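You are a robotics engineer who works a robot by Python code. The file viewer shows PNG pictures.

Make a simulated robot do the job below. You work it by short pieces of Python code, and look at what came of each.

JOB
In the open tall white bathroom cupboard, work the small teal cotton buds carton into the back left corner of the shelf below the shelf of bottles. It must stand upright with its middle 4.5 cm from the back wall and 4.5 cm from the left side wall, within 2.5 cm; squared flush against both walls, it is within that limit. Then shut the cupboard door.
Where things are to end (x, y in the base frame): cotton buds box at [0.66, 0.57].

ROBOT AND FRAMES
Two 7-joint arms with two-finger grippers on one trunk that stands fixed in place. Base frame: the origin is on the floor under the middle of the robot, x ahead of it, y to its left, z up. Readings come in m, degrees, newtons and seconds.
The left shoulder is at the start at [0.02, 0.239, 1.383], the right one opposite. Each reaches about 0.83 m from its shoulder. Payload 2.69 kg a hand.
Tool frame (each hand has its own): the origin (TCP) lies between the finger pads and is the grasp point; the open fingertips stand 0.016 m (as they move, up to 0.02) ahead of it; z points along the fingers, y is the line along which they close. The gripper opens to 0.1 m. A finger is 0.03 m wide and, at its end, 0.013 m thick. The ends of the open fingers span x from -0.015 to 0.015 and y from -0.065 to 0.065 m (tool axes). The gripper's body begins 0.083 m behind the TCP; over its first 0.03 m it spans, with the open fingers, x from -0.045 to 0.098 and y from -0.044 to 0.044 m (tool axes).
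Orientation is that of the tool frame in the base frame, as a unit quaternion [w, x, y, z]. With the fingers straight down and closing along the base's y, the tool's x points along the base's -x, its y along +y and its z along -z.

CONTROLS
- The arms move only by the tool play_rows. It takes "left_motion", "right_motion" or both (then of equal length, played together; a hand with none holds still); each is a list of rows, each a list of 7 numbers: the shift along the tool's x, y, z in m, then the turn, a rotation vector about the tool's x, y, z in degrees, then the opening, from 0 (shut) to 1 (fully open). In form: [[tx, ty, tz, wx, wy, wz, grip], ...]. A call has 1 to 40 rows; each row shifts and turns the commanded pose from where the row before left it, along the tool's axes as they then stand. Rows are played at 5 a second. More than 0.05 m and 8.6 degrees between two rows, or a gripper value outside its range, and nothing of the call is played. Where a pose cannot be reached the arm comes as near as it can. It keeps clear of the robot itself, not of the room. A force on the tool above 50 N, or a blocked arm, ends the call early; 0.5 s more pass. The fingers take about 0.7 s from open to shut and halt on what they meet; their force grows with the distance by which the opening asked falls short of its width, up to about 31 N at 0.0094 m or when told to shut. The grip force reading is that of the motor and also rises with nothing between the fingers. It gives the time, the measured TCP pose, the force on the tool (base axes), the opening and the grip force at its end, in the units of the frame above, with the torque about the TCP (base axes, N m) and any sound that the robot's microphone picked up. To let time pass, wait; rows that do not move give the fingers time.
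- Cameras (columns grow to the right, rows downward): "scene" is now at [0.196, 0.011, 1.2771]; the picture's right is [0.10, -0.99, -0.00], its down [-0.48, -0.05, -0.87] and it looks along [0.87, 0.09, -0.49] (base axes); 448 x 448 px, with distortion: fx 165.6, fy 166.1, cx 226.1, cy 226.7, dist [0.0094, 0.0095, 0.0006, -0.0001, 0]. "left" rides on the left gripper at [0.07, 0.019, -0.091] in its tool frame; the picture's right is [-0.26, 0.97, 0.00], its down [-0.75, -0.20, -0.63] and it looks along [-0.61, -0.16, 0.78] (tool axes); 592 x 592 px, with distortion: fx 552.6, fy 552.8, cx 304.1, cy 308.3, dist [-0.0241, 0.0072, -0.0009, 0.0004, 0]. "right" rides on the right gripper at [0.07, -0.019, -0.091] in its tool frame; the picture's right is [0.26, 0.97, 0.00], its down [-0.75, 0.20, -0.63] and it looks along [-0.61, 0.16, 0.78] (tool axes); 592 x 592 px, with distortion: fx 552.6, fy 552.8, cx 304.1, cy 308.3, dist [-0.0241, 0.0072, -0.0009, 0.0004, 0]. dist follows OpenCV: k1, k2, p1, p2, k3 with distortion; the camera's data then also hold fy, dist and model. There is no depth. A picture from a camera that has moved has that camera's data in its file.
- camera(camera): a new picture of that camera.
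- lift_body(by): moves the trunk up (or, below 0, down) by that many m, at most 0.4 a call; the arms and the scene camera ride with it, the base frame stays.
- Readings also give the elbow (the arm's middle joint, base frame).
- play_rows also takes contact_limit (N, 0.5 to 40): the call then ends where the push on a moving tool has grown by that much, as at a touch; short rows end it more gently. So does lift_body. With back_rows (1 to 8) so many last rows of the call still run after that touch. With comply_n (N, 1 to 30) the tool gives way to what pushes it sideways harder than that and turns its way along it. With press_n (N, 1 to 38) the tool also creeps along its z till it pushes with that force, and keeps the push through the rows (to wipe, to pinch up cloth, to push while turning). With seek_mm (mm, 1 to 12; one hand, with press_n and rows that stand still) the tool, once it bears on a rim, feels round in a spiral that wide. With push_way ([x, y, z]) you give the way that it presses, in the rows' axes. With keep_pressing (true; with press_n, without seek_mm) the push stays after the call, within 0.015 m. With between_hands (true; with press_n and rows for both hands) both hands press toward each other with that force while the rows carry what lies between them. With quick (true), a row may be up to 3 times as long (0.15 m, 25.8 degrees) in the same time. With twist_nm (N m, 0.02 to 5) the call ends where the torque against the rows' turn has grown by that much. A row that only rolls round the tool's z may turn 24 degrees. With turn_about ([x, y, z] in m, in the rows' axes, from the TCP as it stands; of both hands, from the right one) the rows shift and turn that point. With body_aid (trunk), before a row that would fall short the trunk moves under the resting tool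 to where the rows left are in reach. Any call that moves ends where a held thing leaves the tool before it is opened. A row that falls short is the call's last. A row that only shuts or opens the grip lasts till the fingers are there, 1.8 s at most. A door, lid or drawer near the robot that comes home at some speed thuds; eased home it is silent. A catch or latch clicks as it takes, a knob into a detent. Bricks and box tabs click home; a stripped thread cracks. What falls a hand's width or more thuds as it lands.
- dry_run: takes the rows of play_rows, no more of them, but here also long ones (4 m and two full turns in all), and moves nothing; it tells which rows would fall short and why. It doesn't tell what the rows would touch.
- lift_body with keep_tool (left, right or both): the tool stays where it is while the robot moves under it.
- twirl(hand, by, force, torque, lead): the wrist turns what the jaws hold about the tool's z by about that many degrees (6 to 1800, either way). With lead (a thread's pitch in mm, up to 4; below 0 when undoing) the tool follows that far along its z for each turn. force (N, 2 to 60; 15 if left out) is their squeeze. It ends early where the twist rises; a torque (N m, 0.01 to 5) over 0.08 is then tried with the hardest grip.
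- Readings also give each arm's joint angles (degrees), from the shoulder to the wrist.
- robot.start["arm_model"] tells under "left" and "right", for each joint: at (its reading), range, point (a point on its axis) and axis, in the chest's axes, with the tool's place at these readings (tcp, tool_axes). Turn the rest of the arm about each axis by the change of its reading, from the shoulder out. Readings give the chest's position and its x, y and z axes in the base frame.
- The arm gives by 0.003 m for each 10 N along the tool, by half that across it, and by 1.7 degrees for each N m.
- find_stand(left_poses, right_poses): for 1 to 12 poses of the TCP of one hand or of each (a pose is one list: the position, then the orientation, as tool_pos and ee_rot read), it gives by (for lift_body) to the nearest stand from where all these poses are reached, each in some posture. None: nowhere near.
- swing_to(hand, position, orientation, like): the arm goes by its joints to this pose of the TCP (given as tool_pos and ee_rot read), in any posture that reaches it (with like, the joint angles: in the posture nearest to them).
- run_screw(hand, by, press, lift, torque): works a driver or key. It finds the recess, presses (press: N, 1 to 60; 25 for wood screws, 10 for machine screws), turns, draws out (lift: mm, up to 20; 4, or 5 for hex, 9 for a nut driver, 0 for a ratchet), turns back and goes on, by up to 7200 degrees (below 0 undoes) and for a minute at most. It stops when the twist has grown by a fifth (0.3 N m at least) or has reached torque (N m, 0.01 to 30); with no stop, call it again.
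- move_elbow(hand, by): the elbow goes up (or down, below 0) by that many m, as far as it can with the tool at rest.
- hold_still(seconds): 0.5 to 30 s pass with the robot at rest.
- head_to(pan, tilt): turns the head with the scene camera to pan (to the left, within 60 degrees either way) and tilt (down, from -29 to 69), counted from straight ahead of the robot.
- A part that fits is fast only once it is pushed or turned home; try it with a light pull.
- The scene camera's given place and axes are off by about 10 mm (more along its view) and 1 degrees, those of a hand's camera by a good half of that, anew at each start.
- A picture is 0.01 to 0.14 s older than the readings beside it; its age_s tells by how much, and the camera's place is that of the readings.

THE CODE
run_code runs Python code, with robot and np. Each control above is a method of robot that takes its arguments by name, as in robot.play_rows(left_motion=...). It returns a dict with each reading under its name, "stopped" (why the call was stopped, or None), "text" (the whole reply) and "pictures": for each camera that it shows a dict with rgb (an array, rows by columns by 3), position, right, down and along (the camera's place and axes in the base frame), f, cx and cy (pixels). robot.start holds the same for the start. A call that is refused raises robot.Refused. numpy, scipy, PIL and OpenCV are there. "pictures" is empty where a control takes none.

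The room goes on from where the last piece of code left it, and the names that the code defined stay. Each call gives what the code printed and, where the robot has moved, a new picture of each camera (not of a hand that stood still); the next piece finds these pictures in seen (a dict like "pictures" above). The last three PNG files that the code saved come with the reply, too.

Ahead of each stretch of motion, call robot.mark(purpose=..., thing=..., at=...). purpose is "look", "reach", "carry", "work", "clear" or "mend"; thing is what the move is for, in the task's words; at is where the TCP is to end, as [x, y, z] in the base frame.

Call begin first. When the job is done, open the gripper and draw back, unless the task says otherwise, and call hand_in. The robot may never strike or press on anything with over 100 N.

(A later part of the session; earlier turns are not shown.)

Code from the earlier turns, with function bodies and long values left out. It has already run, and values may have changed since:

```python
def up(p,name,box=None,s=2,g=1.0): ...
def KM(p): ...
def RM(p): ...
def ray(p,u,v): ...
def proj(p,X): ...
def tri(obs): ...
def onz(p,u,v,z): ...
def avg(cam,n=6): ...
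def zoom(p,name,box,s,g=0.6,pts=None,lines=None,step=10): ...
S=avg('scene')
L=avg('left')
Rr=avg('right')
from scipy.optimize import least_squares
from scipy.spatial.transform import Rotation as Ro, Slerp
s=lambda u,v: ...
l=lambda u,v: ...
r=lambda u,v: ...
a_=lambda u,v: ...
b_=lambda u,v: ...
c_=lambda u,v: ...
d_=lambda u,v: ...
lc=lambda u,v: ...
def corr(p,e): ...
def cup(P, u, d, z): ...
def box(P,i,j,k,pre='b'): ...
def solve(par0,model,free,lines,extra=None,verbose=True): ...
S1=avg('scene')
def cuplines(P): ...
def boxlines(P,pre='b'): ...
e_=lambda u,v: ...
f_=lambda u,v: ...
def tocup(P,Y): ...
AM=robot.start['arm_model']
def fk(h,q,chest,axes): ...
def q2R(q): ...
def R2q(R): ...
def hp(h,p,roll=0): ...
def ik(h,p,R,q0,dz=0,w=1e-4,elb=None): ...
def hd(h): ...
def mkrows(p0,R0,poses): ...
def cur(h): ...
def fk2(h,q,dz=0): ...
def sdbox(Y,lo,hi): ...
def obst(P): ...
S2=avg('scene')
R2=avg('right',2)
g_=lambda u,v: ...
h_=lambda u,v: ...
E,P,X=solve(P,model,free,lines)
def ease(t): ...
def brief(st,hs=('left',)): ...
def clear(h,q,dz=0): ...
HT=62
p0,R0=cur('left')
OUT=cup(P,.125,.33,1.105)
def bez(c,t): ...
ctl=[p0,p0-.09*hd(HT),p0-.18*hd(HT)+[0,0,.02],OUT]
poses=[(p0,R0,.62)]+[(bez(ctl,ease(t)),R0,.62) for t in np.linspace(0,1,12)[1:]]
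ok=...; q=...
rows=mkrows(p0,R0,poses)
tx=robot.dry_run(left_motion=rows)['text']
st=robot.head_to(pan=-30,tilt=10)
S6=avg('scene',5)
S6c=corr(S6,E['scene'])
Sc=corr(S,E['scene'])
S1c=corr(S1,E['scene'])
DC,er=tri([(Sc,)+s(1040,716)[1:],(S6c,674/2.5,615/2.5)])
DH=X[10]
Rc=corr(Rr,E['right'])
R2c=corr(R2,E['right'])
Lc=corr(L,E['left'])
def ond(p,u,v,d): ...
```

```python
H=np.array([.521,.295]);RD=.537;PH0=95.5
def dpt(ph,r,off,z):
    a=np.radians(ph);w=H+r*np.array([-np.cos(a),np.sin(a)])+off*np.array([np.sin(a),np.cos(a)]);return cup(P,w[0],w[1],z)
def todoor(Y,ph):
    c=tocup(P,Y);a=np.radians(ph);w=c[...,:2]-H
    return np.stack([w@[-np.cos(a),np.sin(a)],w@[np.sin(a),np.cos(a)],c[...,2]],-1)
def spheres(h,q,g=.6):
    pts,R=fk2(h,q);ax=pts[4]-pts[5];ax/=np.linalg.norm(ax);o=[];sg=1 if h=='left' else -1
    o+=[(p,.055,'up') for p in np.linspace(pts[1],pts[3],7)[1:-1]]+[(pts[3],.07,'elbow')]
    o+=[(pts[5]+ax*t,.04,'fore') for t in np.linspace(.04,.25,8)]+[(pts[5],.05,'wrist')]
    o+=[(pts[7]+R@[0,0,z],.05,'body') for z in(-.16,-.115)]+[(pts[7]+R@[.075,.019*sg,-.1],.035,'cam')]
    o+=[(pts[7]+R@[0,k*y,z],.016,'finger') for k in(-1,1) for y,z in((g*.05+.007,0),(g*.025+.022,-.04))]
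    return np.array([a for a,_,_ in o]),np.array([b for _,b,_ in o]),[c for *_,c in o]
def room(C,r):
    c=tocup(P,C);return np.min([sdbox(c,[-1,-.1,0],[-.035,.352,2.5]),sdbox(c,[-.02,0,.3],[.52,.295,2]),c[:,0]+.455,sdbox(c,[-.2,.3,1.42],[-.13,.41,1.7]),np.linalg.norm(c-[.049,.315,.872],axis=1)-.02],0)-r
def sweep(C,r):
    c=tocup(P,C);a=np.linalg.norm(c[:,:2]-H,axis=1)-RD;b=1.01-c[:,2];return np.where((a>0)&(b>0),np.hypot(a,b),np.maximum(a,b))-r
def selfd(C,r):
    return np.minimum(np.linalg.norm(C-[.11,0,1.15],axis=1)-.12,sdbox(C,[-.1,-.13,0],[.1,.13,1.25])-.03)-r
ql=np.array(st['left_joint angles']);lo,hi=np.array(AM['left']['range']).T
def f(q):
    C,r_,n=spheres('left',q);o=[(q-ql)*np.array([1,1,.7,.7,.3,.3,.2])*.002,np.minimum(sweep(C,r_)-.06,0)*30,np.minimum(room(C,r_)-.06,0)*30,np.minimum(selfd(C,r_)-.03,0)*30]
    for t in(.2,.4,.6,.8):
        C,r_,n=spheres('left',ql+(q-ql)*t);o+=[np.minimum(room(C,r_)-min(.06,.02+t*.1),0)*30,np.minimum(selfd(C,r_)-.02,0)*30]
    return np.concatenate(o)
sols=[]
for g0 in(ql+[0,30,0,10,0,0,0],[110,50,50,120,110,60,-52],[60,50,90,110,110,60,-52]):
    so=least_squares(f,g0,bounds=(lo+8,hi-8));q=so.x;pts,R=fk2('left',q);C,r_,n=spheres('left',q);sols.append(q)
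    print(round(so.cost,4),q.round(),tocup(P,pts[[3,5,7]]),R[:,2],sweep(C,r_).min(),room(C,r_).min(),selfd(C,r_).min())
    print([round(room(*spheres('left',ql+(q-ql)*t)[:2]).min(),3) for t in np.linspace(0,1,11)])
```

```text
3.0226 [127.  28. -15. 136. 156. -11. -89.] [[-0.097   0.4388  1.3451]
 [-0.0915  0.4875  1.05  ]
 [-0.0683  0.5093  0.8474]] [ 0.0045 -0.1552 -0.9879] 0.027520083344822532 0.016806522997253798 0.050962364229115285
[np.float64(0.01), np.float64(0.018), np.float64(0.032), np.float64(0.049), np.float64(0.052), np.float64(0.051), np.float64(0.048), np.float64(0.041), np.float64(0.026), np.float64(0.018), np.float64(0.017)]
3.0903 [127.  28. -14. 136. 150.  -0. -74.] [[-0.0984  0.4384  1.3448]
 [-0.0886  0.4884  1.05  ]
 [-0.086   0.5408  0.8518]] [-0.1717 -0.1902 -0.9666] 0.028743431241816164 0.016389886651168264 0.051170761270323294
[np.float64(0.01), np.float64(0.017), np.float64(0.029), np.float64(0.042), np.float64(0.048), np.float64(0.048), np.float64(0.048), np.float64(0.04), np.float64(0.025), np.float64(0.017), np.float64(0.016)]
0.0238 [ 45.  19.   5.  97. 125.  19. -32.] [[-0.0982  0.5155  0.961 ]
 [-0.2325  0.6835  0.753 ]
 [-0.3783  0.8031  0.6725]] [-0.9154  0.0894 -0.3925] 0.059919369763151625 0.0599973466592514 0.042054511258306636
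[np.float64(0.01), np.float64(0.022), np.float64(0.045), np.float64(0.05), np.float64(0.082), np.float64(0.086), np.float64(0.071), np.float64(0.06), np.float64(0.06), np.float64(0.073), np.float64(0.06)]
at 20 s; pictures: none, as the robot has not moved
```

```python
def cl(t): return min(1,max(0,t))
N=26
pl,Rl=cur('left');pr,Rr0=cur('right')
wl0=pl-.205*Rl[:,2];wl1=cup(P,-.11,.452,1.225)
LP=[]
for t in np.linspace(0,1,N+1)[1:]:
    R=hp(62,40+47*ease(cl(t/.5)),180);w=bez([wl0,cup(P,.03,.47,1.23),wl1],ease(cl(t/.85)));LP.append((w+.205*R[:,2],R,.62))
q=ql.copy()
for i,(p,R,g) in enumerate(LP):
    q,e=ik('left',p,R,q);C,r_,n=spheres('left',q)
    if i%3==1:print(q.round(),round(e,3),'sweep %.3f room %.3f self %.3f'%(sweep(C,r_).min(),room(C,r_).min(),selfd(C,r_).min()))
ZC=1.28;RC=.41;H0=92;PR=18
def doorc(C,r_,n,ph):
    d=sdbox(todoor(C,ph),[0,-.018,1.01],[RD,0,2.1])-r_;return {k:round(float(min(x for x,m in zip(d,n) if m==k)),3) for k in dict.fromkeys(n)}
RP1=hp(H0,PR,180);pp=dpt(PH0,RC,.07,ZC)-.015*RP1[:,2]
wr0=pr-.205*Rr0[:,2];wr1=pp-.205*RP1[:,2];print(pp,wr1)
ctl=[wr0,[.30,-.2,1.35],[.26,-.55,1.33],[.52,-.60,1.34],wr1]
tt=np.linspace(0,1,200);cv=np.array([bez(ctl,t) for t in tt]);al=np.r_[0,np.cumsum(np.linalg.norm(np.diff(cv,axis=0),axis=1))];print(al[-1])
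def trap(t,a=.2,b=.25):
    x=np.linspace(0,1,400);v=np.minimum(1,np.minimum(x/a,(1-x)/b));c=np.cumsum(v);return np.interp(t,x,c/c[-1])
RPp=[]
for t in np.linspace(0,1,N+1)[1:]:
    w=bez(ctl,np.interp(trap(t)*al[-1],al,tt));R=hp(H0*trap(cl(t/.8)),90+(PR-90)*trap(cl((t-.4)/.6),.3,.3),180);RPp.append((w+.205*R[:,2],R,1-cl(t/.35)))
q=np.array(st['right_joint angles'])
for i,(p,R,g) in enumerate(RPp):
    q,e=ik('right',p,R,q);C,r_,n=spheres('right',q,g)
    if i%2==1:print(p,q.round(),round(e,3),doorc(C,r_,n,PH0),'self %.3f'%selfd(C,r_).min())
def pushpose(ph,off=0):
    k=ph/PH0;R=hp(55+(H0-55)*(1-(1-k)**2),PR,180)
    tips=np.array([[x,y,.012] for x in(-.008,.008) for y in(-.007,.007)])@R.T
    c=dpt(ph,RC,0,ZC)-.015*R[:,2];nrm=dpt(ph,RC,1,ZC)-dpt(ph,RC,0,ZC)
    return c+nrm*(off+.0075-todoor(c+tips,ph)[:,1].min()),R
print('push')
for ph in np.linspace(PH0,0,11):
    p,R=pushpose(ph);q,e=ik('right',p,R,q);C,r_,n=spheres('right',q,0);print(round(ph),p,q.round(),round(e,3),doorc(C,r_,n,ph),'self %.3f'%selfd(C,r_).min())
rl,rr=mkrows(pl,Rl,LP),mkrows(pr,Rr0,RPp)
for x in(rl,rr):x=np.array(x);print(np.linalg.norm(x[:,:3],axis=1).max(),np.linalg.norm(x[:,3:6],axis=1).max())
ext=[pushpose(ph)+(0,) for ph in np.linspace(PH0,0,13)]
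print(robot.dry_run(left_motion=rl+[[0,0,0,0,0,0,.62]]*13,right_motion=mkrows(pr,Rr0,RPp+ext))['text'])
```

```text
[148.  -9.   3. 110. 112.  41. -54.] 0.0 sweep -0.192 room 0.014 self 0.015
[150.  -0.   6. 115. 115.  38. -59.] 0.0 sweep -0.164 room 0.044 self 0.024
[153.  13.   8. 122. 120.  37. -67.] 0.0 sweep -0.119 room 0.078 self 0.036
[158.  26.   5. 130. 123.  38. -75.] 0.0 sweep -0.071 room 0.043 self 0.048
[165.  33.  -5. 135. 120.  38. -81.] 0.0 sweep -0.019 room 0.042 self 0.054
[169.  25. -19. 138. 131.  28. -99.] 0.0 sweep 0.025 room 0.050 self 0.049
[ 169.   21.  -28.  138.  143.   22. -116.] 0.0 sweep 0.054 room 0.046 self 0.046
[ 169.   20.  -30.  138.  145.   22. -120.] 0.0 sweep 0.061 room 0.045 self 0.045
[ 169.   20.  -30.  138.  145.   22. -120.] 0.0 sweep 0.061 room 0.045 self 0.045
[ 0.6145 -0.3124  1.2846] [ 0.6213 -0.5072  1.348 ]
0.7489887144653993
[ 0.4584 -0.0431  1.1934] [152.  -4.  32.  83. -13. -71.  32.] 0.0 {'up': 0.254, 'elbow': 0.216, 'fore': 0.165, 'wrist': 0.144, 'body': 0.144, 'cam': 0.202, 'finger': 0.147} self 0.017
[ 0.4313 -0.0758  1.1849] [156.   3.  33.  94. -17. -66.  25.] 0.0 {'up': 0.258, 'elbow': 0.218, 'fore': 0.163, 'wrist': 0.144, 'body': 0.144, 'cam': 0.192, 'finger': 0.15} self 0.023
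[ 0.3953 -0.1339  1.1729] [161.  13.  31. 108. -23. -62.  15.] 0.0 {'up': 0.268, 'elbow': 0.229, 'fore': 0.153, 'wrist': 0.135, 'body': 0.135, 'cam': 0.169, 'finger': 0.142} self 0.032
[ 0.3671 -0.2017  1.1619] [166.  24.  26. 118. -32. -62.   4.] 0.0 {'up': 0.287, 'elbow': 0.255, 'fore': 0.132, 'wrist': 0.114, 'body': 0.114, 'cam': 0.135, 'finger': 0.124} self 0.043
[ 0.3505 -0.2735  1.1526] [169.  41.  23. 122. -46. -69.  -6.] 0.0 {'up': 0.313, 'elbow': 0.292, 'fore': 0.11, 'wrist': 0.083, 'body': 0.083, 'cam': 0.119, 'finger': 0.096} self 0.057
[ 0.3514 -0.3417  1.1451] [169.  61.  25. 120. -59. -83. -18.] 0.0 {'up': 0.34, 'elbow': 0.335, 'fore': 0.112, 'wrist': 0.068, 'body': 0.066, 'cam': 0.126, 'finger': 0.081} self 0.069
[ 0.3746 -0.3892  1.142 ] [168.  71.  26. 112. -62. -87. -39.] 0.0 {'up': 0.35, 'elbow': 0.355, 'fore': 0.13, 'wrist': 0.08, 'body': 0.068, 'cam': 0.141, 'finger': 0.08} self 0.073
[ 0.4123 -0.4099  1.1504] [159.  71.  31.  96. -52. -86. -64.] 0.0 {'up': 0.339, 'elbow': 0.34, 'fore': 0.146, 'wrist': 0.105, 'body': 0.075, 'cam': 0.145, 'finger': 0.068} self 0.073
[ 0.4615 -0.4121  1.1722] [142.  62.  39.  75. -34. -89. -85.] 0.0 {'up': 0.296, 'elbow': 0.283, 'fore': 0.15, 'wrist': 0.129, 'body': 0.078, 'cam': 0.145, 'finger': 0.046} self 0.069
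[ 0.524  -0.391   1.2054] [ 124.   49.   48.   45.  -16. -101.  -95.] 0.0 {'up': 0.217, 'elbow': 0.186, 'fore': 0.14, 'wrist': 0.148, 'body': 0.083, 'cam': 0.142, 'finger': 0.039} self 0.061
[ 0.5773 -0.3523  1.2455] [ 110.   33.   54.   13.    0. -114.  -93.] 0.1 {'up': 0.147, 'elbow': 0.093, 'fore': 0.089, 'wrist': 0.148, 'body': 0.084, 'cam': 0.13, 'finger': 0.048} self 0.049
[ 0.6061 -0.3227  1.2747] [ 110.   29.   42.   11.   22. -111.  -89.] 0.234 {'up': 0.138, 'elbow': 0.08, 'fore': 0.066, 'wrist': 0.136, 'body': 0.077, 'cam': 0.117, 'finger': 0.042} self 0.046
[ 0.6145 -0.3124  1.2846] [ 110.   28.   31.   11.   36. -110.  -89.] 0.268 {'up': 0.136, 'elbow': 0.077, 'fore': 0.058, 'wrist': 0.132, 'body': 0.075, 'cam': 0.112, 'finger': 0.039} self 0.046
push
96 [ 0.5701 -0.2758  1.2846] [ 124.   32.   28.   38.   31. -101.  -95.] 0.0 {'up': 0.167, 'elbow': 0.118, 'fore': 0.061, 'wrist': 0.104, 'body': 0.044, 'cam': 0.079, 'finger': 0.001} self 0.050
86 [ 0.5191 -0.2291  1.2846] [140.  38.  24.  70.  28. -84. -99.] 0.0 {'up': 0.186, 'elbow': 0.164, 'fore': 0.104, 'wrist': 0.123, 'body': 0.057, 'cam': 0.091, 'finger': 0.002} self 0.055
76 [ 0.4764 -0.1744  1.2846] [ 150.   40.   23.   90.   29.  -70. -100.] 0.0 {'up': 0.214, 'elbow': 0.207, 'fore': 0.14, 'wrist': 0.14, 'body': 0.067, 'cam': 0.099, 'finger': 0.003} self 0.056
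67 [ 0.4434 -0.1134  1.2846] [ 155.   39.   25.  103.   33.  -56. -101.] 0.0 {'up': 0.235, 'elbow': 0.257, 'fore': 0.167, 'wrist': 0.152, 'body': 0.074, 'cam': 0.104, 'finger': 0.004} self 0.055
57 [ 0.4209 -0.0479  1.2846] [ 156.   35.   31.  112.   40.  -43. -102.] 0.0 {'up': 0.264, 'elbow': 0.309, 'fore': 0.188, 'wrist': 0.16, 'body': 0.078, 'cam': 0.107, 'finger': 0.005} self 0.052
48 [0.4095 0.0204 1.2846] [ 152.   30.   41.  115.   49.  -29. -105.] 0.0 {'up': 0.316, 'elbow': 0.359, 'fore': 0.202, 'wrist': 0.164, 'body': 0.08, 'cam': 0.107, 'finger': 0.005} self 0.047
38 [0.4096 0.0895 1.2846] [ 145.   24.   54.  114.   57.  -14. -108.] 0.0 {'up': 0.385, 'elbow': 0.408, 'fore': 0.211, 'wrist': 0.166, 'body': 0.081, 'cam': 0.106, 'finger': 0.005} self 0.041
29 [0.4209 0.1575 1.2846] [ 137.   16.   66.  107.   58.    1. -107.] 0.0 {'up': 0.451, 'elbow': 0.436, 'fore': 0.214, 'wrist': 0.166, 'body': 0.081, 'cam': 0.105, 'finger': 0.005} self 0.034
19 [0.4429 0.2216 1.2846] [ 133.    5.   70.   96.   57.    9. -103.] 0.0 {'up': 0.468, 'elbow': 0.435, 'fore': 0.214, 'wrist': 0.166, 'body': 0.081, 'cam': 0.103, 'finger': 0.005} self 0.023
10 [0.4749 0.2813 1.2846] [ 133.   -8.   67.   81.   64.   11. -103.] 0.0 {'up': 0.478, 'elbow': 0.43, 'fore': 0.212, 'wrist': 0.166, 'body': 0.081, 'cam': 0.102, 'finger': 0.005} self 0.003
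0 [0.5162 0.335  1.2846] [ 125.  -21.   72.   58.   83.   20. -127.] 0.0 {'up': 0.483, 'elbow': 0.423, 'fore': 0.21, 'wrist': 0.164, 'body': 0.08, 'cam': 0.101, 'finger': 0.005} self -0.020
0.020914753540568855 5.4123805188893845
0.040250805386386056 8.651442731668906
right hand would fall short: row 21, 22, 23, 24, 25, 26, 27, 39 (row 21: joint 6 at its end (1 is at the shoulder); short by 0.013 m and 2.0 degrees; no clear posture reaches the last pose from here; with body_aid the robot looks for a place from which the rows are in reach)
at 20 s; pictures: scene
```

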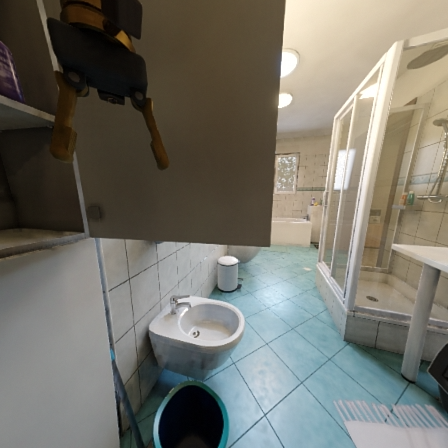

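```python
N=26
wl1=cup(P,-.105,.455,1.18)
LP=[]
for t in np.linspace(0,1,N+1)[1:]:
    R=hp(62,40+47*ease(cl(t/.45)),180);w=bez([wl0,cup(P,.03,.475,1.2),wl1],ease(cl(t/.85)));LP.append((w+.205*R[:,2],R,.62))
q=ql.copy()
for i,(p,R,g) in enumerate(LP):
    q,e=ik('left',p,R,q);C,r_,n=spheres('left',q)
    if i%3==1:print(q.round(),round(e,3),'sweep %.3f room %.3f %s self %.3f'%(sweep(C,r_).min(),room(C,r_).min(),n[room(C,r_).argmin()],selfd(C,r_).min()))
ZC=1.27;RC0=.45;RC1=.36;H0=82;H1=55;PR=15
def pushpose(ph,off=0):
    k=ph/PH0;R=hp(H1+(H0-H1)*(1-(1-k)**2),PR,180);rc=RC1+(RC0-RC1)*ease(cl(k))
    tips=np.array([[x,y,.012] for x in(-.008,.008) for y in(-.007,.007)])@R.T
    c=dpt(ph,rc,0,ZC)-.015*R[:,2];nrm=dpt(ph,rc,1,ZC)-dpt(ph,rc,0,ZC)
    return c+nrm*(off+.0075-todoor(c+tips,ph)[:,1].min()),R
pp,RP1=pushpose(PH0,.045);pp=pp+.02*(dpt(PH0,1,0,0)-dpt(PH0,0,0,0));wr1=pp-.205*RP1[:,2];print(pp,wr1)
ctl=[wr0,[.31,-.2,1.33],[.24,-.52,1.29],[.44,-.60,1.31],wr1]
cv=np.array([bez(ctl,t) for t in tt]);al=np.r_[0,np.cumsum(np.linalg.norm(np.diff(cv,axis=0),axis=1))];print(al[-1])
RPp=[]
for t in np.linspace(0,1,N+1)[1:]:
    w=bez(ctl,np.interp(trap(t)*al[-1],al,tt));R=hp(H0*trap(cl(t/.95)),90+(PR-90)*trap(cl((t-.42)/.58),.3,.2),180);RPp.append((w+.205*R[:,2],R,1-cl(t/.35)))
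q=np.array(st['right_joint angles'])
for i,(p,R,g) in enumerate(RPp):
    q,e=ik('right',p,R,q);C,r_,n=spheres('right',q,g)
    if i%2==1:print(todoor(p,PH0),q.round(),round(e,3),doorc(C,r_,n,PH0),'self %.3f'%selfd(C,r_).min())
print('push')
for ph in np.linspace(PH0,0,11):
    p,R=pushpose(ph);q,e=ik('right',p,R,q);C,r_,n=spheres('right',q,0);print(round(ph),p,q.round(),round(e,3),doorc(C,r_,n,ph),'self %.3f'%selfd(C,r_).min())
rl,rr=mkrows(pl,Rl,LP),mkrows(pr,Rr0,RPp)
for x in(rl,rr):x=np.array(x);print(np.linalg.norm(x[:,:3],axis=1).max(),np.linalg.norm(x[:,3:6],axis=1).max())
ext=[pushpose(ph)+(0,) for ph in np.linspace(PH0,-2,13)]
print(robot.dry_run(left_motion=rl+[[0,0,0,0,0,0,.62]]*13,right_motion=mkrows(pr,Rr0,RPp+ext))['text'])
```

```text
[148.  -9.   3. 110. 112.  41. -54.] 0.0 sweep -0.192 room 0.015 finger self 0.015
[149.   1.   7. 115. 116.  38. -59.] 0.0 sweep -0.163 room 0.053 finger self 0.025
[150.  15.   9. 123. 121.  35. -67.] 0.0 sweep -0.119 room 0.066 elbow self 0.038
[153.  26.   5. 130. 121.  33. -73.] 0.0 sweep -0.068 room 0.030 elbow self 0.048
[158.  30.  -5. 135. 115.  30. -75.] 0.0 sweep -0.021 room 0.031 elbow self 0.052
[162.  32. -16. 138. 110.  27. -79.] 0.0 sweep 0.022 room 0.034 fore self 0.055
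[165.  34. -23. 139. 107.  26. -82.] 0.0 sweep 0.050 room 0.036 fore self 0.056
[166.  35. -25. 139. 107.  25. -83.] 0.0 sweep 0.057 room 0.037 fore self 0.057
[166.  35. -25. 139. 107.  25. -83.] 0.0 sweep 0.057 room 0.037 fore self 0.057
[ 0.5646 -0.3512  1.2739] [ 0.5371 -0.5473  1.3269]
0.7089202869365384
[ 0.3109 -0.2118  1.1924] [152.  -4.  32.  83. -13. -70.  32.] 0.0 {'up': 0.254, 'elbow': 0.216, 'fore': 0.164, 'wrist': 0.144, 'body': 0.144, 'cam': 0.203, 'finger': 0.147} self 0.017
[ 0.3503 -0.2116  1.181 ] [156.   1.  32.  94. -15. -66.  28.] 0.0 {'up': 0.258, 'elbow': 0.219, 'fore': 0.163, 'wrist': 0.144, 'body': 0.144, 'cam': 0.196, 'finger': 0.151} self 0.022
[ 0.4135 -0.2048  1.1643] [160.  10.  29. 108. -21. -60.  21.] 0.0 {'up': 0.267, 'elbow': 0.228, 'fore': 0.155, 'wrist': 0.137, 'body': 0.137, 'cam': 0.18, 'finger': 0.146} self 0.030
[ 0.4802 -0.1891  1.1485] [165.  19.  24. 119. -28. -57.  12.] 0.0 {'up': 0.282, 'elbow': 0.248, 'fore': 0.139, 'wrist': 0.121, 'body': 0.121, 'cam': 0.154, 'finger': 0.133} self 0.039
[ 0.5447 -0.1648  1.1346] [169.  33.  19. 125. -41. -60.   6.] 0.0 {'up': 0.304, 'elbow': 0.279, 'fore': 0.12, 'wrist': 0.097, 'body': 0.097, 'cam': 0.139, 'finger': 0.111} self 0.051
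[ 0.6023 -0.131   1.1228] [169.  57.  23. 127. -59. -77.   2.] 0.0 {'up': 0.337, 'elbow': 0.328, 'fore': 0.12, 'wrist': 0.083, 'body': 0.082, 'cam': 0.144, 'finger': 0.099} self 0.067
[ 0.6345 -0.0874  1.1149] [169.  76.  27. 122. -70. -88. -12.] 0.0 {'up': 0.354, 'elbow': 0.366, 'fore': 0.14, 'wrist': 0.091, 'body': 0.082, 'cam': 0.157, 'finger': 0.097} self 0.075
[ 0.6368 -0.0412  1.1181] [168.  83.  28. 112. -68. -86. -32.] 0.0 {'up': 0.358, 'elbow': 0.377, 'fore': 0.163, 'wrist': 0.116, 'body': 0.088, 'cam': 0.165, 'finger': 0.084} self 0.076
[0.62   0.0035 1.1368] [158.  78.  32.  96. -52. -79. -56.] 0.0 {'up': 0.349, 'elbow': 0.359, 'fore': 0.179, 'wrist': 0.141, 'body': 0.093, 'cam': 0.162, 'finger': 0.066} self 0.075
[0.5825 0.0428 1.1703] [140.  67.  40.  75. -29. -80. -77.] 0.0 {'up': 0.309, 'elbow': 0.3, 'fore': 0.176, 'wrist': 0.156, 'body': 0.092, 'cam': 0.152, 'finger': 0.045} self 0.071
[0.5332 0.0611 1.2139] [127.  57.  49.  57. -11. -88. -86.] 0.0 {'up': 0.255, 'elbow': 0.234, 'fore': 0.164, 'wrist': 0.159, 'body': 0.086, 'cam': 0.133, 'finger': 0.039} self 0.066
[0.4954 0.064  1.2576] [119.  51.  56.  45.   1. -93. -87.] 0.0 {'up': 0.22, 'elbow': 0.191, 'fore': 0.149, 'wrist': 0.156, 'body': 0.081, 'cam': 0.116, 'finger': 0.042} self 0.062
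[0.4824 0.0656 1.2739] [117.  49.  58.  42.   5. -94. -86.] 0.0 {'up': 0.208, 'elbow': 0.176, 'fore': 0.141, 'wrist': 0.154, 'body': 0.08, 'cam': 0.111, 'finger': 0.044} self 0.061
push
96 [ 0.5426 -0.3072  1.2739] [124.  55.  57.  63.   2. -81. -84.] 0.0 {'up': 0.243, 'elbow': 0.219, 'fore': 0.113, 'wrist': 0.106, 'body': 0.031, 'cam': 0.063, 'finger': -0.001} self 0.065
86 [ 0.4887 -0.2542  1.2739] [132.  64.  56.  88.  -2. -65. -78.] 0.0 {'up': 0.26, 'elbow': 0.265, 'fore': 0.134, 'wrist': 0.117, 'body': 0.044, 'cam': 0.077, 'finger': 0.0} self 0.070
76 [ 0.4482 -0.191   1.2739] [137.  67.  55. 105.  -5. -51. -72.] 0.0 {'up': 0.252, 'elbow': 0.302, 'fore': 0.152, 'wrist': 0.128, 'body': 0.057, 'cam': 0.088, 'finger': 0.002} self 0.071
67 [ 0.4223 -0.1217  1.2739] [139.  63.  56. 116.  -4. -36. -68.] 0.0 {'up': 0.247, 'elbow': 0.339, 'fore': 0.171, 'wrist': 0.14, 'body': 0.067, 'cam': 0.096, 'finger': 0.003} self 0.069
57 [ 0.4108 -0.0501  1.2739] [138.  54.  58. 122.  -2. -21. -66.] 0.0 {'up': 0.27, 'elbow': 0.375, 'fore': 0.192, 'wrist': 0.153, 'body': 0.074, 'cam': 0.101, 'finger': 0.004} self 0.064
48 [0.4127 0.0203 1.2739] [135.  42.  62. 122.   1.  -8. -63.] 0.0 {'up': 0.32, 'elbow': 0.405, 'fore': 0.207, 'wrist': 0.161, 'body': 0.079, 'cam': 0.104, 'finger': 0.005} self 0.056
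38 [0.4261 0.0872 1.2739] [134.  30.  65. 117.   4.   2. -60.] 0.0 {'up': 0.386, 'elbow': 0.429, 'fore': 0.215, 'wrist': 0.167, 'body': 0.081, 'cam': 0.105, 'finger': 0.005} self 0.046
29 [0.449  0.149  1.2739] [133.  17.  65. 108.   7.   7. -58.] 0.0 {'up': 0.452, 'elbow': 0.437, 'fore': 0.217, 'wrist': 0.169, 'body': 0.082, 'cam': 0.104, 'finger': 0.005} self 0.035
19 [0.4789 0.2048 1.2739] [133.   5.  64.  96.  11.   9. -56.] 0.0 {'up': 0.469, 'elbow': 0.436, 'fore': 0.216, 'wrist': 0.169, 'body': 0.082, 'cam': 0.102, 'finger': 0.005} self 0.023
10 [0.5134 0.2544 1.2739] [133.  -7.  60.  81.  16.   7. -53.] 0.0 {'up': 0.482, 'elbow': 0.435, 'fore': 0.216, 'wrist': 0.169, 'body': 0.082, 'cam': 0.1, 'finger': 0.005} self 0.006
0 [0.5517 0.2998 1.2739] [133. -21.  50.  62.  23.   2. -47.] 0.0 {'up': 0.495, 'elbow': 0.437, 'fore': 0.215, 'wrist': 0.167, 'body': 0.082, 'cam': 0.098, 'finger': 0.005} self -0.020
0.023682729784760735 5.989399436692874
0.03517786129717717 7.893300259423582
every row is in reach
at 20 s; pictures: scene
```

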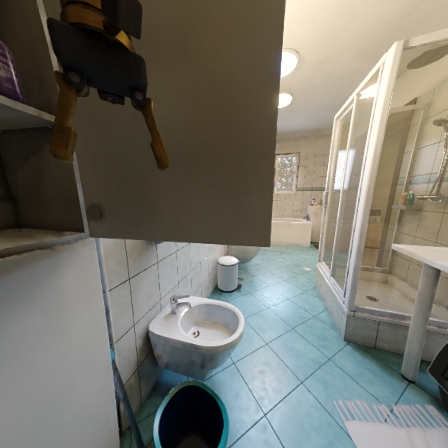

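```python
wl1=cup(P,-.105,.455,1.19)
LP=[]
for t in np.linspace(0,1,N+1)[1:]:
    R=hp(62,40+47*ease(cl(t/.45)),180);w=bez([wl0,cup(P,.03,.48,1.225),wl1],ease(cl(t/.85)));LP.append((w+.205*R[:,2],R,.62))
pp,RP1=pushpose(PH0,.05);pp=pp+.025*(dpt(PH0,1,0,0)-dpt(PH0,0,0,0));wr1=pp-.205*RP1[:,2]
ctl=[wr0,[.32,-.2,1.31],[.26,-.52,1.27],[.44,-.60,1.30],wr1]
cv=np.array([bez(ctl,t) for t in tt]);al=np.r_[0,np.cumsum(np.linalg.norm(np.diff(cv,axis=0),axis=1))]
RPp=[]
for t in np.linspace(0,1,N+1)[1:]:
    w=bez(ctl,np.interp(trap(t)*al[-1],al,tt));R=hp(H0*trap(cl(t/.95)),90+(PR-90)*trap(cl((t-.42)/.58),.3,.2),180);RPp.append((w+.205*R[:,2],R,1-cl(t/.35)))
q=np.array(st['right_joint angles']);mn=1
for p,R,g in RPp:
    q,e=ik('right',p,R,q);C,r_,n=spheres('right',q,g);mn=min(mn,min(doorc(C,r_,n,PH0).values()))
rl,rr=mkrows(pl,Rl,LP),mkrows(pr,Rr0,RPp)
tx=robot.dry_run(left_motion=rl+[[0,0,0,0,0,0,.62]]*13,right_motion=mkrows(pr,Rr0,RPp+ext))['text'];print(mn,tx)
if mn>.03 and tx.startswith('every'):
    robot.mark(purpose="reach",thing="cupboard door",at=[float(v) for v in pp])
    st=robot.play_rows(left_motion=rl,right_motion=rr);brief(st,('left','right'))
    C,r_,n=spheres('left',st['left_joint angles']);print('left sweep',sweep(C,r_).min(),'room',room(C,r_).min())
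    def doorlines(ph,off=0):
        c=[dpt(ph,0,off,1.013),dpt(ph,.535,off,1.013),dpt(ph,.535,off,1.7),dpt(ph,0,off,1.7)];return [(c[0],c[1]),(c[1],c[2]),(c[0],c[3])]
    R7=avg('right',2);zoom(corr(R7,E['right']),'a.png',(0,0,592,592),1.5,g=.8,lines=doorlines(PH0)+doorlines(PH0,-.018))
    S7=avg('scene',2);zoom(corr(S7,E['scene']),'b.png',(50,0,448,300),3,g=.6,lines=doorlines(PH0,-.018))
```

```text
0.042 every row is in reach
t 26.7 stopped None chest [0.0206, 0.0009, 1.2024]
left [0.2705, 0.4016, 0.9857] cup [-0.1074  0.4438  0.9857] F [0.9, -0.1, 0.4] open 0.062 0.2 q [169.8, 36.0, -25.4, 139.5, 107.7, 28.5, -85.1] elbow [-0.2613  0.5409  1.4493]
   {'up': (0.176, 'tile'), 'fore': (0.105, 'tile'), 'hand': (0.099, 'tile'), 'tcp': (0.095, 'tile')}
right [0.562, -0.3591, 1.2764] cup [0.6363 0.7763 1.2764] F [0.1, 1.3, -0.6] open 0.0 29.5 q [118.0, 49.3, 56.8, 41.6, 5.7, -95.2, -86.2] elbow [0.4752 1.0855 1.296 ]
   {'up': (0.741, 'tile'), 'fore': (0.698, 'rside'), 'hand': (0.587, 'rside'), 'tcp': (0.513, 'rside')}
>> left joints allow a turn about the tool's z of: [90.0, -300.0]
>> right joints allow a turn about the tool's z of: [260.0, -90.0]
left sweep 0.05903773391572044 room 0.04616445473861363
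at 27 s; pictures: scene, right, left, a.png, b.png
```

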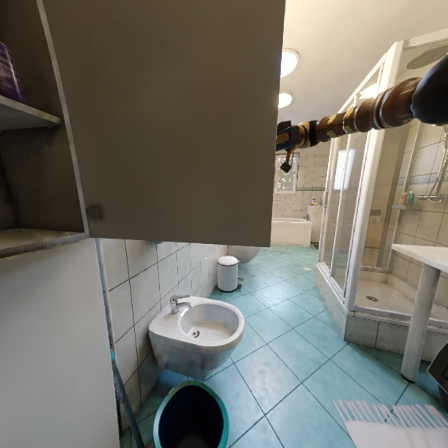

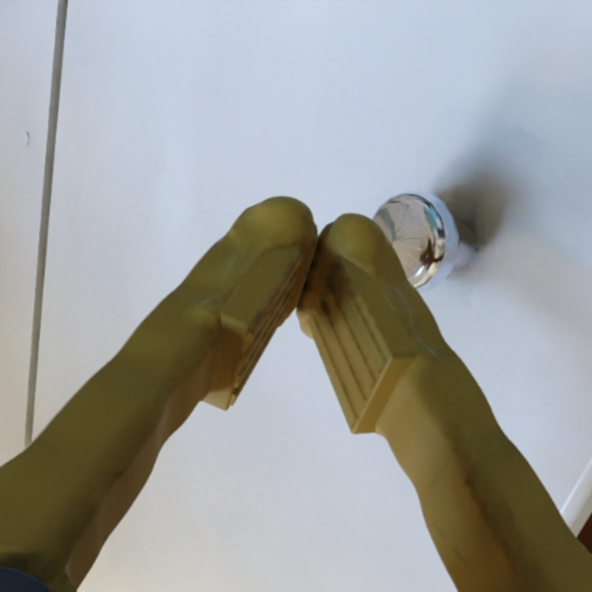

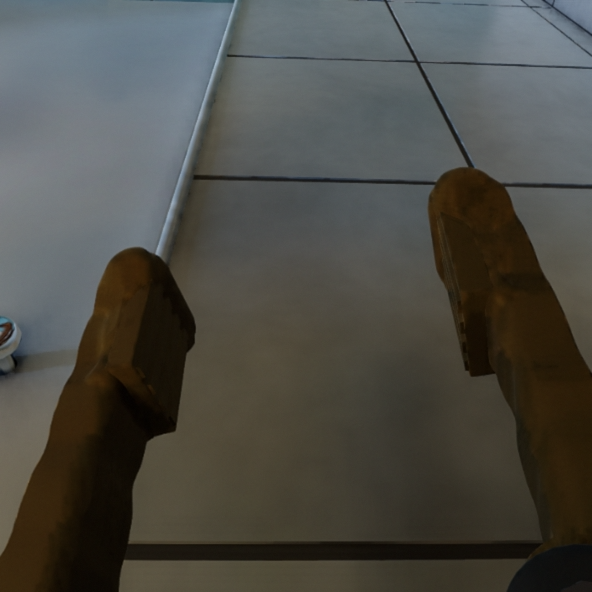

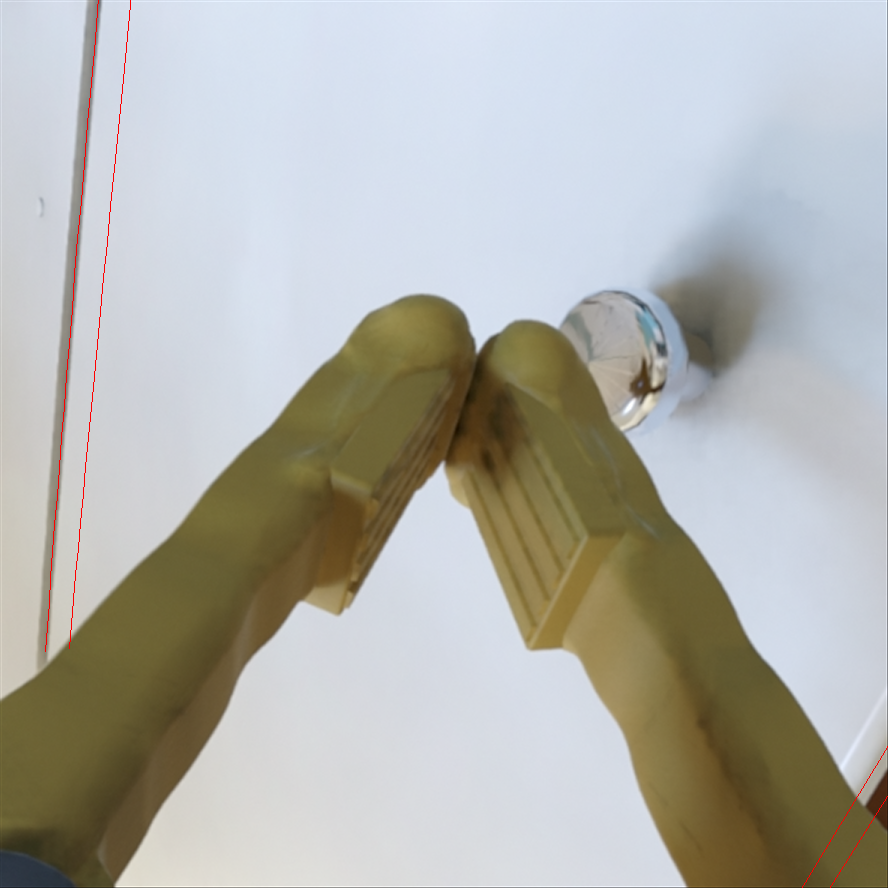

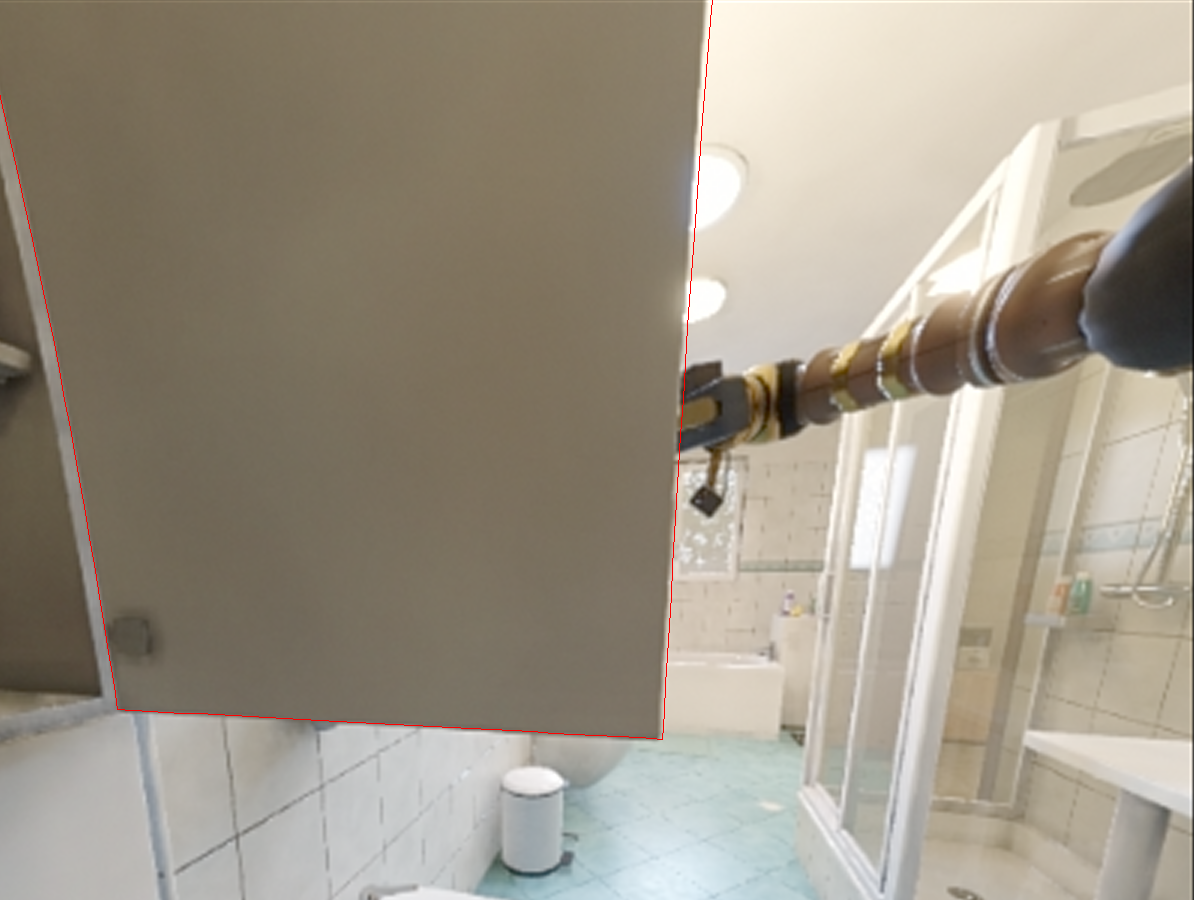

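```python
R7c=corr(R7,E['right']);o_,d_r=ray(R7c,414,241);a=todoor(o_,PH0);b=todoor(o_+d_r,PH0)-a;KN=a+b*(.024-a[1])/b[1];print('knob',KN,'diam',98/552.6*(.024-a[1])/b[1])
robot.mark(purpose="look",thing="cupboard door",at=list(st['right_tool_pos']))
st=robot.head_to(pan=28,tilt=10)
pr,Rr0=cur('right');nrm=dpt(PH0,0,1,0)-dpt(PH0,0,0,0)
ZC=KN[2]+.055
pc,Rc_=pushpose(PH0)
poses=[(bez([pr,pr+[0,0,.045]-.01*(dpt(PH0,1,0,0)-dpt(PH0,0,0,0)),pc+.03*nrm,pc],t),Rc_,0) for t in(.06,.18,.35,.54,.73,.88,1)]
x=np.arange(1,34);v=np.minimum(1,np.minimum(.35+x/7,(34.5-x)/10));phs=PH0-(PH0-4)*np.cumsum(v)/v.sum()
poses+=[pushpose(ph)+(0,) for ph in phs]
q=np.array(st['right_joint angles'])
for i,((p,R,g),ph) in enumerate(zip(poses,[PH0]*7+list(phs))):
    q,e=ik('right',p,R,q);C,r_,n=spheres('right',q,0);kd=np.linalg.norm(todoor(C,ph)-KN,axis=1)-r_-.014
    if i<8 or i%4==3:print(round(ph),q.round(),round(e,3),'knob %.3f %s'%(kd.min(),n[kd.argmin()]),'self %.3f'%selfd(C,r_).min())
rr=mkrows(pr,Rr0,poses);print(np.linalg.norm(np.array(rr)[:,:3],axis=1))
print(robot.dry_run(right_motion=rr)['text']);print(robot.dry_run(right_motion=mkrows(pr,Rr0,poses[:-1]+[pushpose(-2)+(0,)]))['text'])
```

```text
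knob [0.4739 0.024  1.2646] diam 0.026824360773831445
96 [118.  48.  57.  38.   6. -97. -85.] 0.0 knob 0.017 finger self 0.060
96 [118.  46.  57.  37.   6. -97. -84.] 0.0 knob 0.021 finger self 0.059
96 [120.  46.  57.  37.   6. -97. -82.] 0.0 knob 0.026 finger self 0.059
96 [122.  46.  57.  41.   6. -94. -81.] 0.0 knob 0.029 finger self 0.059
96 [124.  48.  57.  47.   5. -91. -80.] 0.0 knob 0.029 finger self 0.060
96 [126.  50.  57.  52.   5. -87. -80.] 0.0 knob 0.029 finger self 0.062
96 [128.  52.  56.  57.   4. -85. -79.] 0.0 knob 0.030 finger self 0.063
94 [130.  54.  56.  62.   3. -82. -78.] 0.0 knob 0.030 finger self 0.064
83 [139.  62.  54.  89.  -1. -64. -72.] 0.0 knob 0.031 finger self 0.069
70 [145.  62.  55. 109.  -2. -44. -65.] 0.0 knob 0.035 finger self 0.068
57 [145.  51.  58. 117.   1. -24. -61.] 0.0 knob 0.044 finger self 0.062
43 [142.  35.  63. 115.   5.  -9. -57.] 0.0 knob 0.056 finger self 0.050
30 [140.  18.  64. 105.   8.  -0. -54.] 0.0 knob 0.071 finger self 0.035
17 [140.   1.  61.  88.  13.   2. -50.] 0.0 knob 0.086 finger self 0.020
8 [140. -11.  55.  73.  17.  -0. -46.] 0.0 knob 0.092 finger self -0.000
4 [140. -17.  51.  65.  20.  -3. -43.] 0.0 knob 0.094 finger self -0.011
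[0.0079 0.0135 0.015  0.0138 0.0135 0.0117 0.0103 0.0129 0.0166 0.0203
 0.024  0.026  0.0259 0.0258 0.0257 0.0256 0.0254 0.0252 0.025  0.0248
 0.0245 0.0243 0.024  0.0237 0.0234 0.0232 0.0229 0.0226 0.0223 0.022
 0.0218 0.0201 0.0178 0.0156 0.0134 0.0113 0.0092 0.0072 0.0051 0.0031]
every row is in reach
every row is in reach
at 28 s; pictures: scene
```

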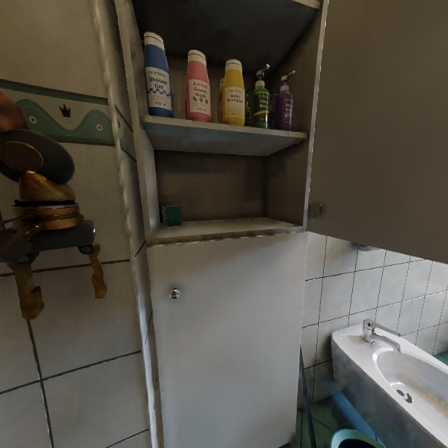

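```python
robot.mark(purpose="work",thing="cupboard door",at=[float(v) for v in pushpose(0)[0]])
st=robot.play_rows(right_motion=rr);brief(st,('right',));print(poses[-1][0])
S8=avg('scene',2);zoom(corr(S8,E['scene']),'b.png',(50,0,400,320),3,g=.6,lines=doorlines(4))
```

```text
t 38.3 stopped None chest [0.0194, 0.0005, 1.2028]
right [0.5397, 0.2813, 1.3228] cup [0.1681 0.3388 1.3228] F [0.0, -0.6, 0.0] open 0.0 28.8 q [123.9, -9.8, 76.4, 64.3, -93.4, -18.2, 42.6] elbow [0.2956 0.8299 1.3712]
   {'up': (0.549, 'upper'), 'fore': (0.268, 'upper'), 'hand': (0.153, 'upper'), 'tcp': (0.074, 'upper')}
>> right joints allow a turn about the tool's z of: [130.0, -200.0]
>> heard: click
[0.5353 0.2812 1.3235]
at 38 s; pictures: scene, right, b.png
```

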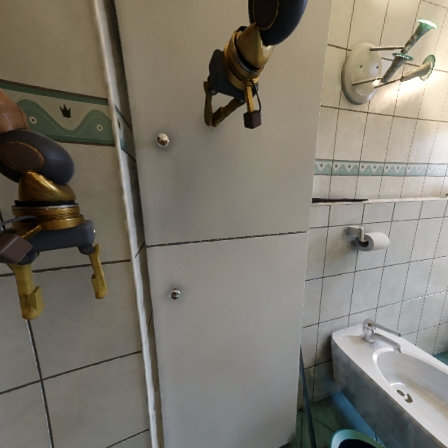

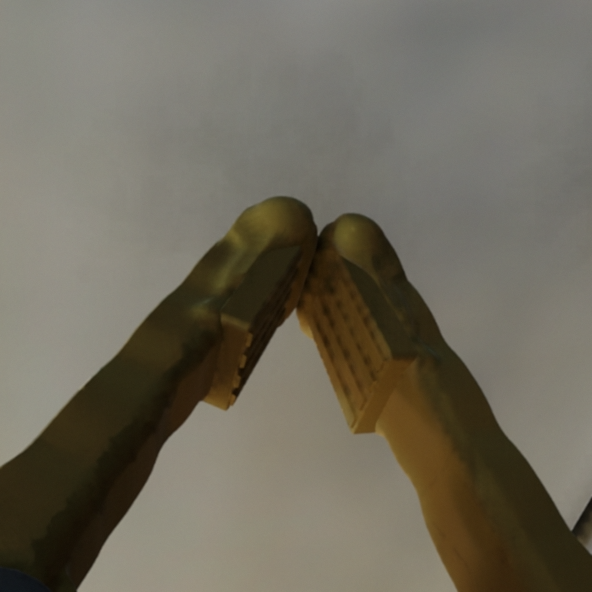

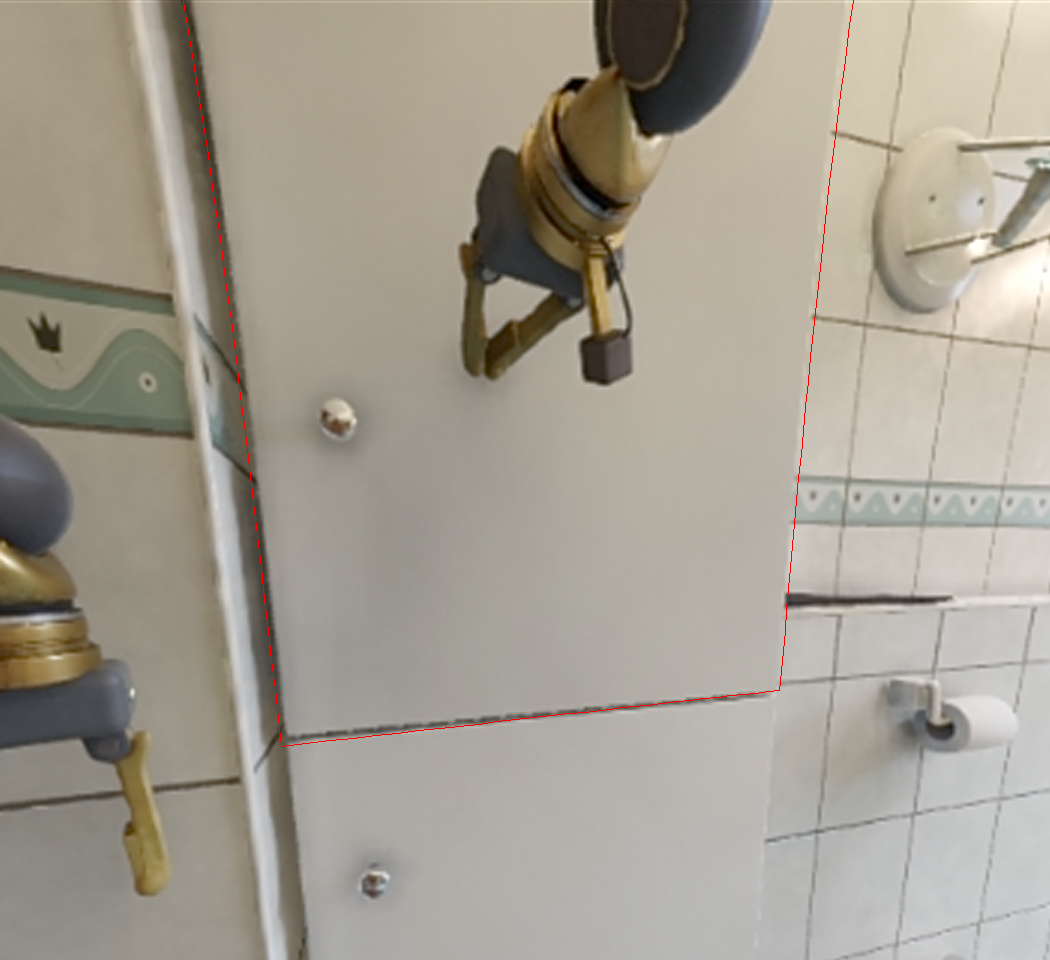

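```python
S8=avg('scene',8);S8c=corr(S8,E['scene']);g=(S8['rgb'].mean(2)/255.)**2.2
for u0 in range(150,300,20):
    ws=[];cs=[]
    for u in range(u0,u0+16):
        v0=int(round(246-(u-145)*14.5/163));col=g[v0-5:v0+6,u];bg=np.linspace(col[:2].mean(),col[-2:].mean(),11);dk=1-col/bg;ws.append(dk.sum());dp=np.maximum(dk-.1,0);vc=v0-5+(dp*np.arange(11)).sum()/dp.sum();cs.append(ond(S8c,u,vc,.295))
    c=np.mean(cs,0);dep=(cup(P,*c)-S8c['position'])@S8c['along'];print(c,'gap mm %.1f'%(np.mean(ws)*dep/166*1000))
print('knob closed',ond(S8c,50+337/3,419/3,.319),'expected u',H[0]-KN[0],'z',KN[2],'lower knob',ond(S8c,50+374/3,881/3,.319))
zoom(S8c,'a.png',(120,200,320,280),6,g=.8)
```

```text
[0.0147 0.295  1.009 ] gap mm 5.1
[0.0668 0.295  1.0093] gap mm 5.6
[0.1226 0.295  1.0095] gap mm 4.3
[0.1823 0.295  1.0097] gap mm 5.3
[0.2463 0.295  1.0095] gap mm 5.3
[0.3151 0.295  1.0099] gap mm 4.7
[0.389  0.295  1.0095] gap mm 4.7
[0.4687 0.295  1.0101] gap mm 4.3
knob closed [0.0498 0.319  1.2679] expected u 0.04706622797350385 z 1.2645835391931608 lower knob [0.0502 0.319  0.8713]
at 38 s; pictures: a.png
```

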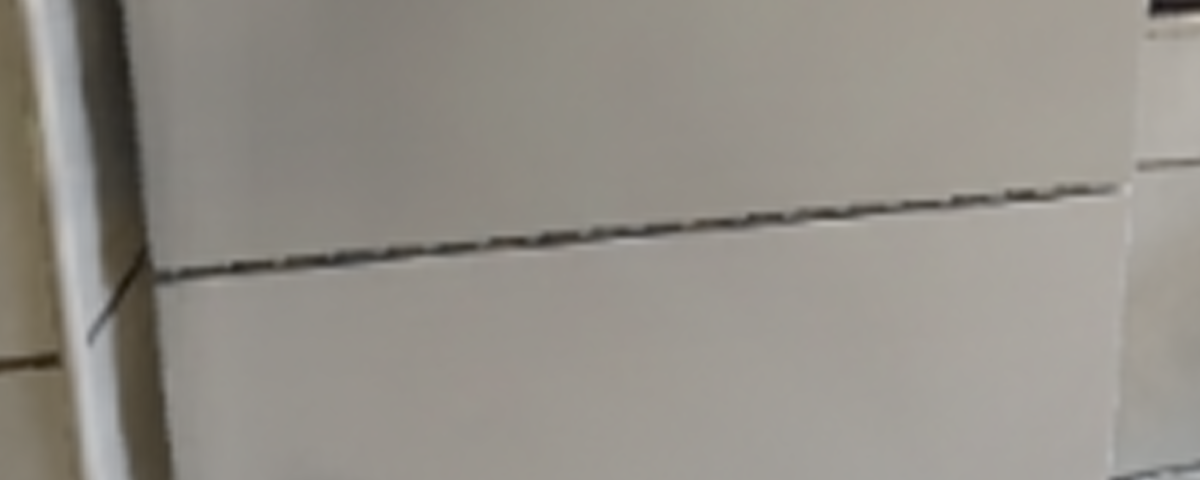

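```python
pr,Rr0=cur('right');R1=hp(60,32,180);w0=pr-.205*Rr0[:,2];w1=w0+[-.06,-.11,-.01];sl=Slerp([0,1],Ro.from_matrix([Rr0,R1]))
poses=[]
for t in np.linspace(0,1,8)[1:]:
    R=sl(ease(t)).as_matrix();poses.append((w0+(w1-w0)*ease(t)+.205*R[:,2],R,cl(t*1.3)))
rr=mkrows(pr,Rr0,poses);tx=robot.dry_run(right_motion=rr)['text'];print(tx,tocup(P,poses[-1][0]))
if tx.startswith('every'):
    robot.mark(purpose="clear",thing="cupboard door",at=[float(v) for v in poses[-1][0]])
    st=robot.play_rows(right_motion=rr);brief(st,('left','right'))
```

```text
every row is in reach [0.2001 0.4846 1.2575]
t 40.5 stopped None chest [0.0205, 0.0003, 1.2021]
left [0.2705, 0.4014, 0.9853] cup [-0.1073  0.444   0.9853] F [-0.3, 0.5, -0.3] open 0.062 0.1 q [169.8, 36.0, -25.3, 139.5, 107.7, 28.5, -85.0] elbow [-0.2591  0.5456  1.4467]
   {'up': (0.177, 'tile'), 'fore': (0.105, 'tile'), 'hand': (0.099, 'tile'), 'tcp': (0.095, 'tile')}
right [0.4596, 0.1589, 1.2576] cup [0.1978 0.482  1.2576] F [0.3, -0.6, 0.0] open 0.0997 0.1 q [130.3, 12.3, 75.5, 100.0, -88.9, -28.7, 43.4] elbow [0.3743 0.9257 1.4044]
   {'up': (0.645, 'rside'), 'fore': (0.387, 'upper'), 'hand': (0.287, 'upper'), 'tcp': (0.227, 'upper')}
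>> right joints allow a turn about the tool's z of: [260.0, -210.0]
at 41 s; pictures: scene, right
```

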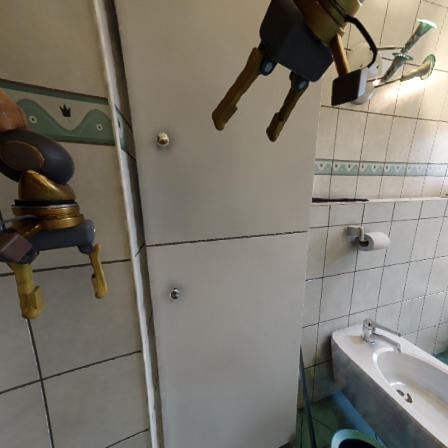

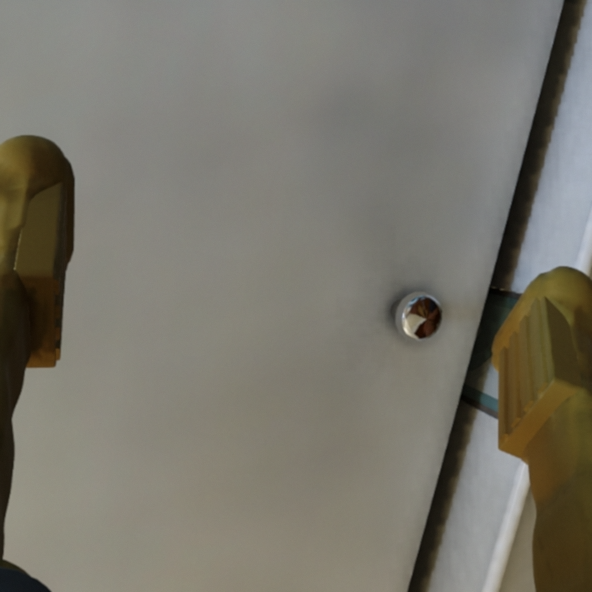

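Request:
hand_in()

```text
Handed in.
```

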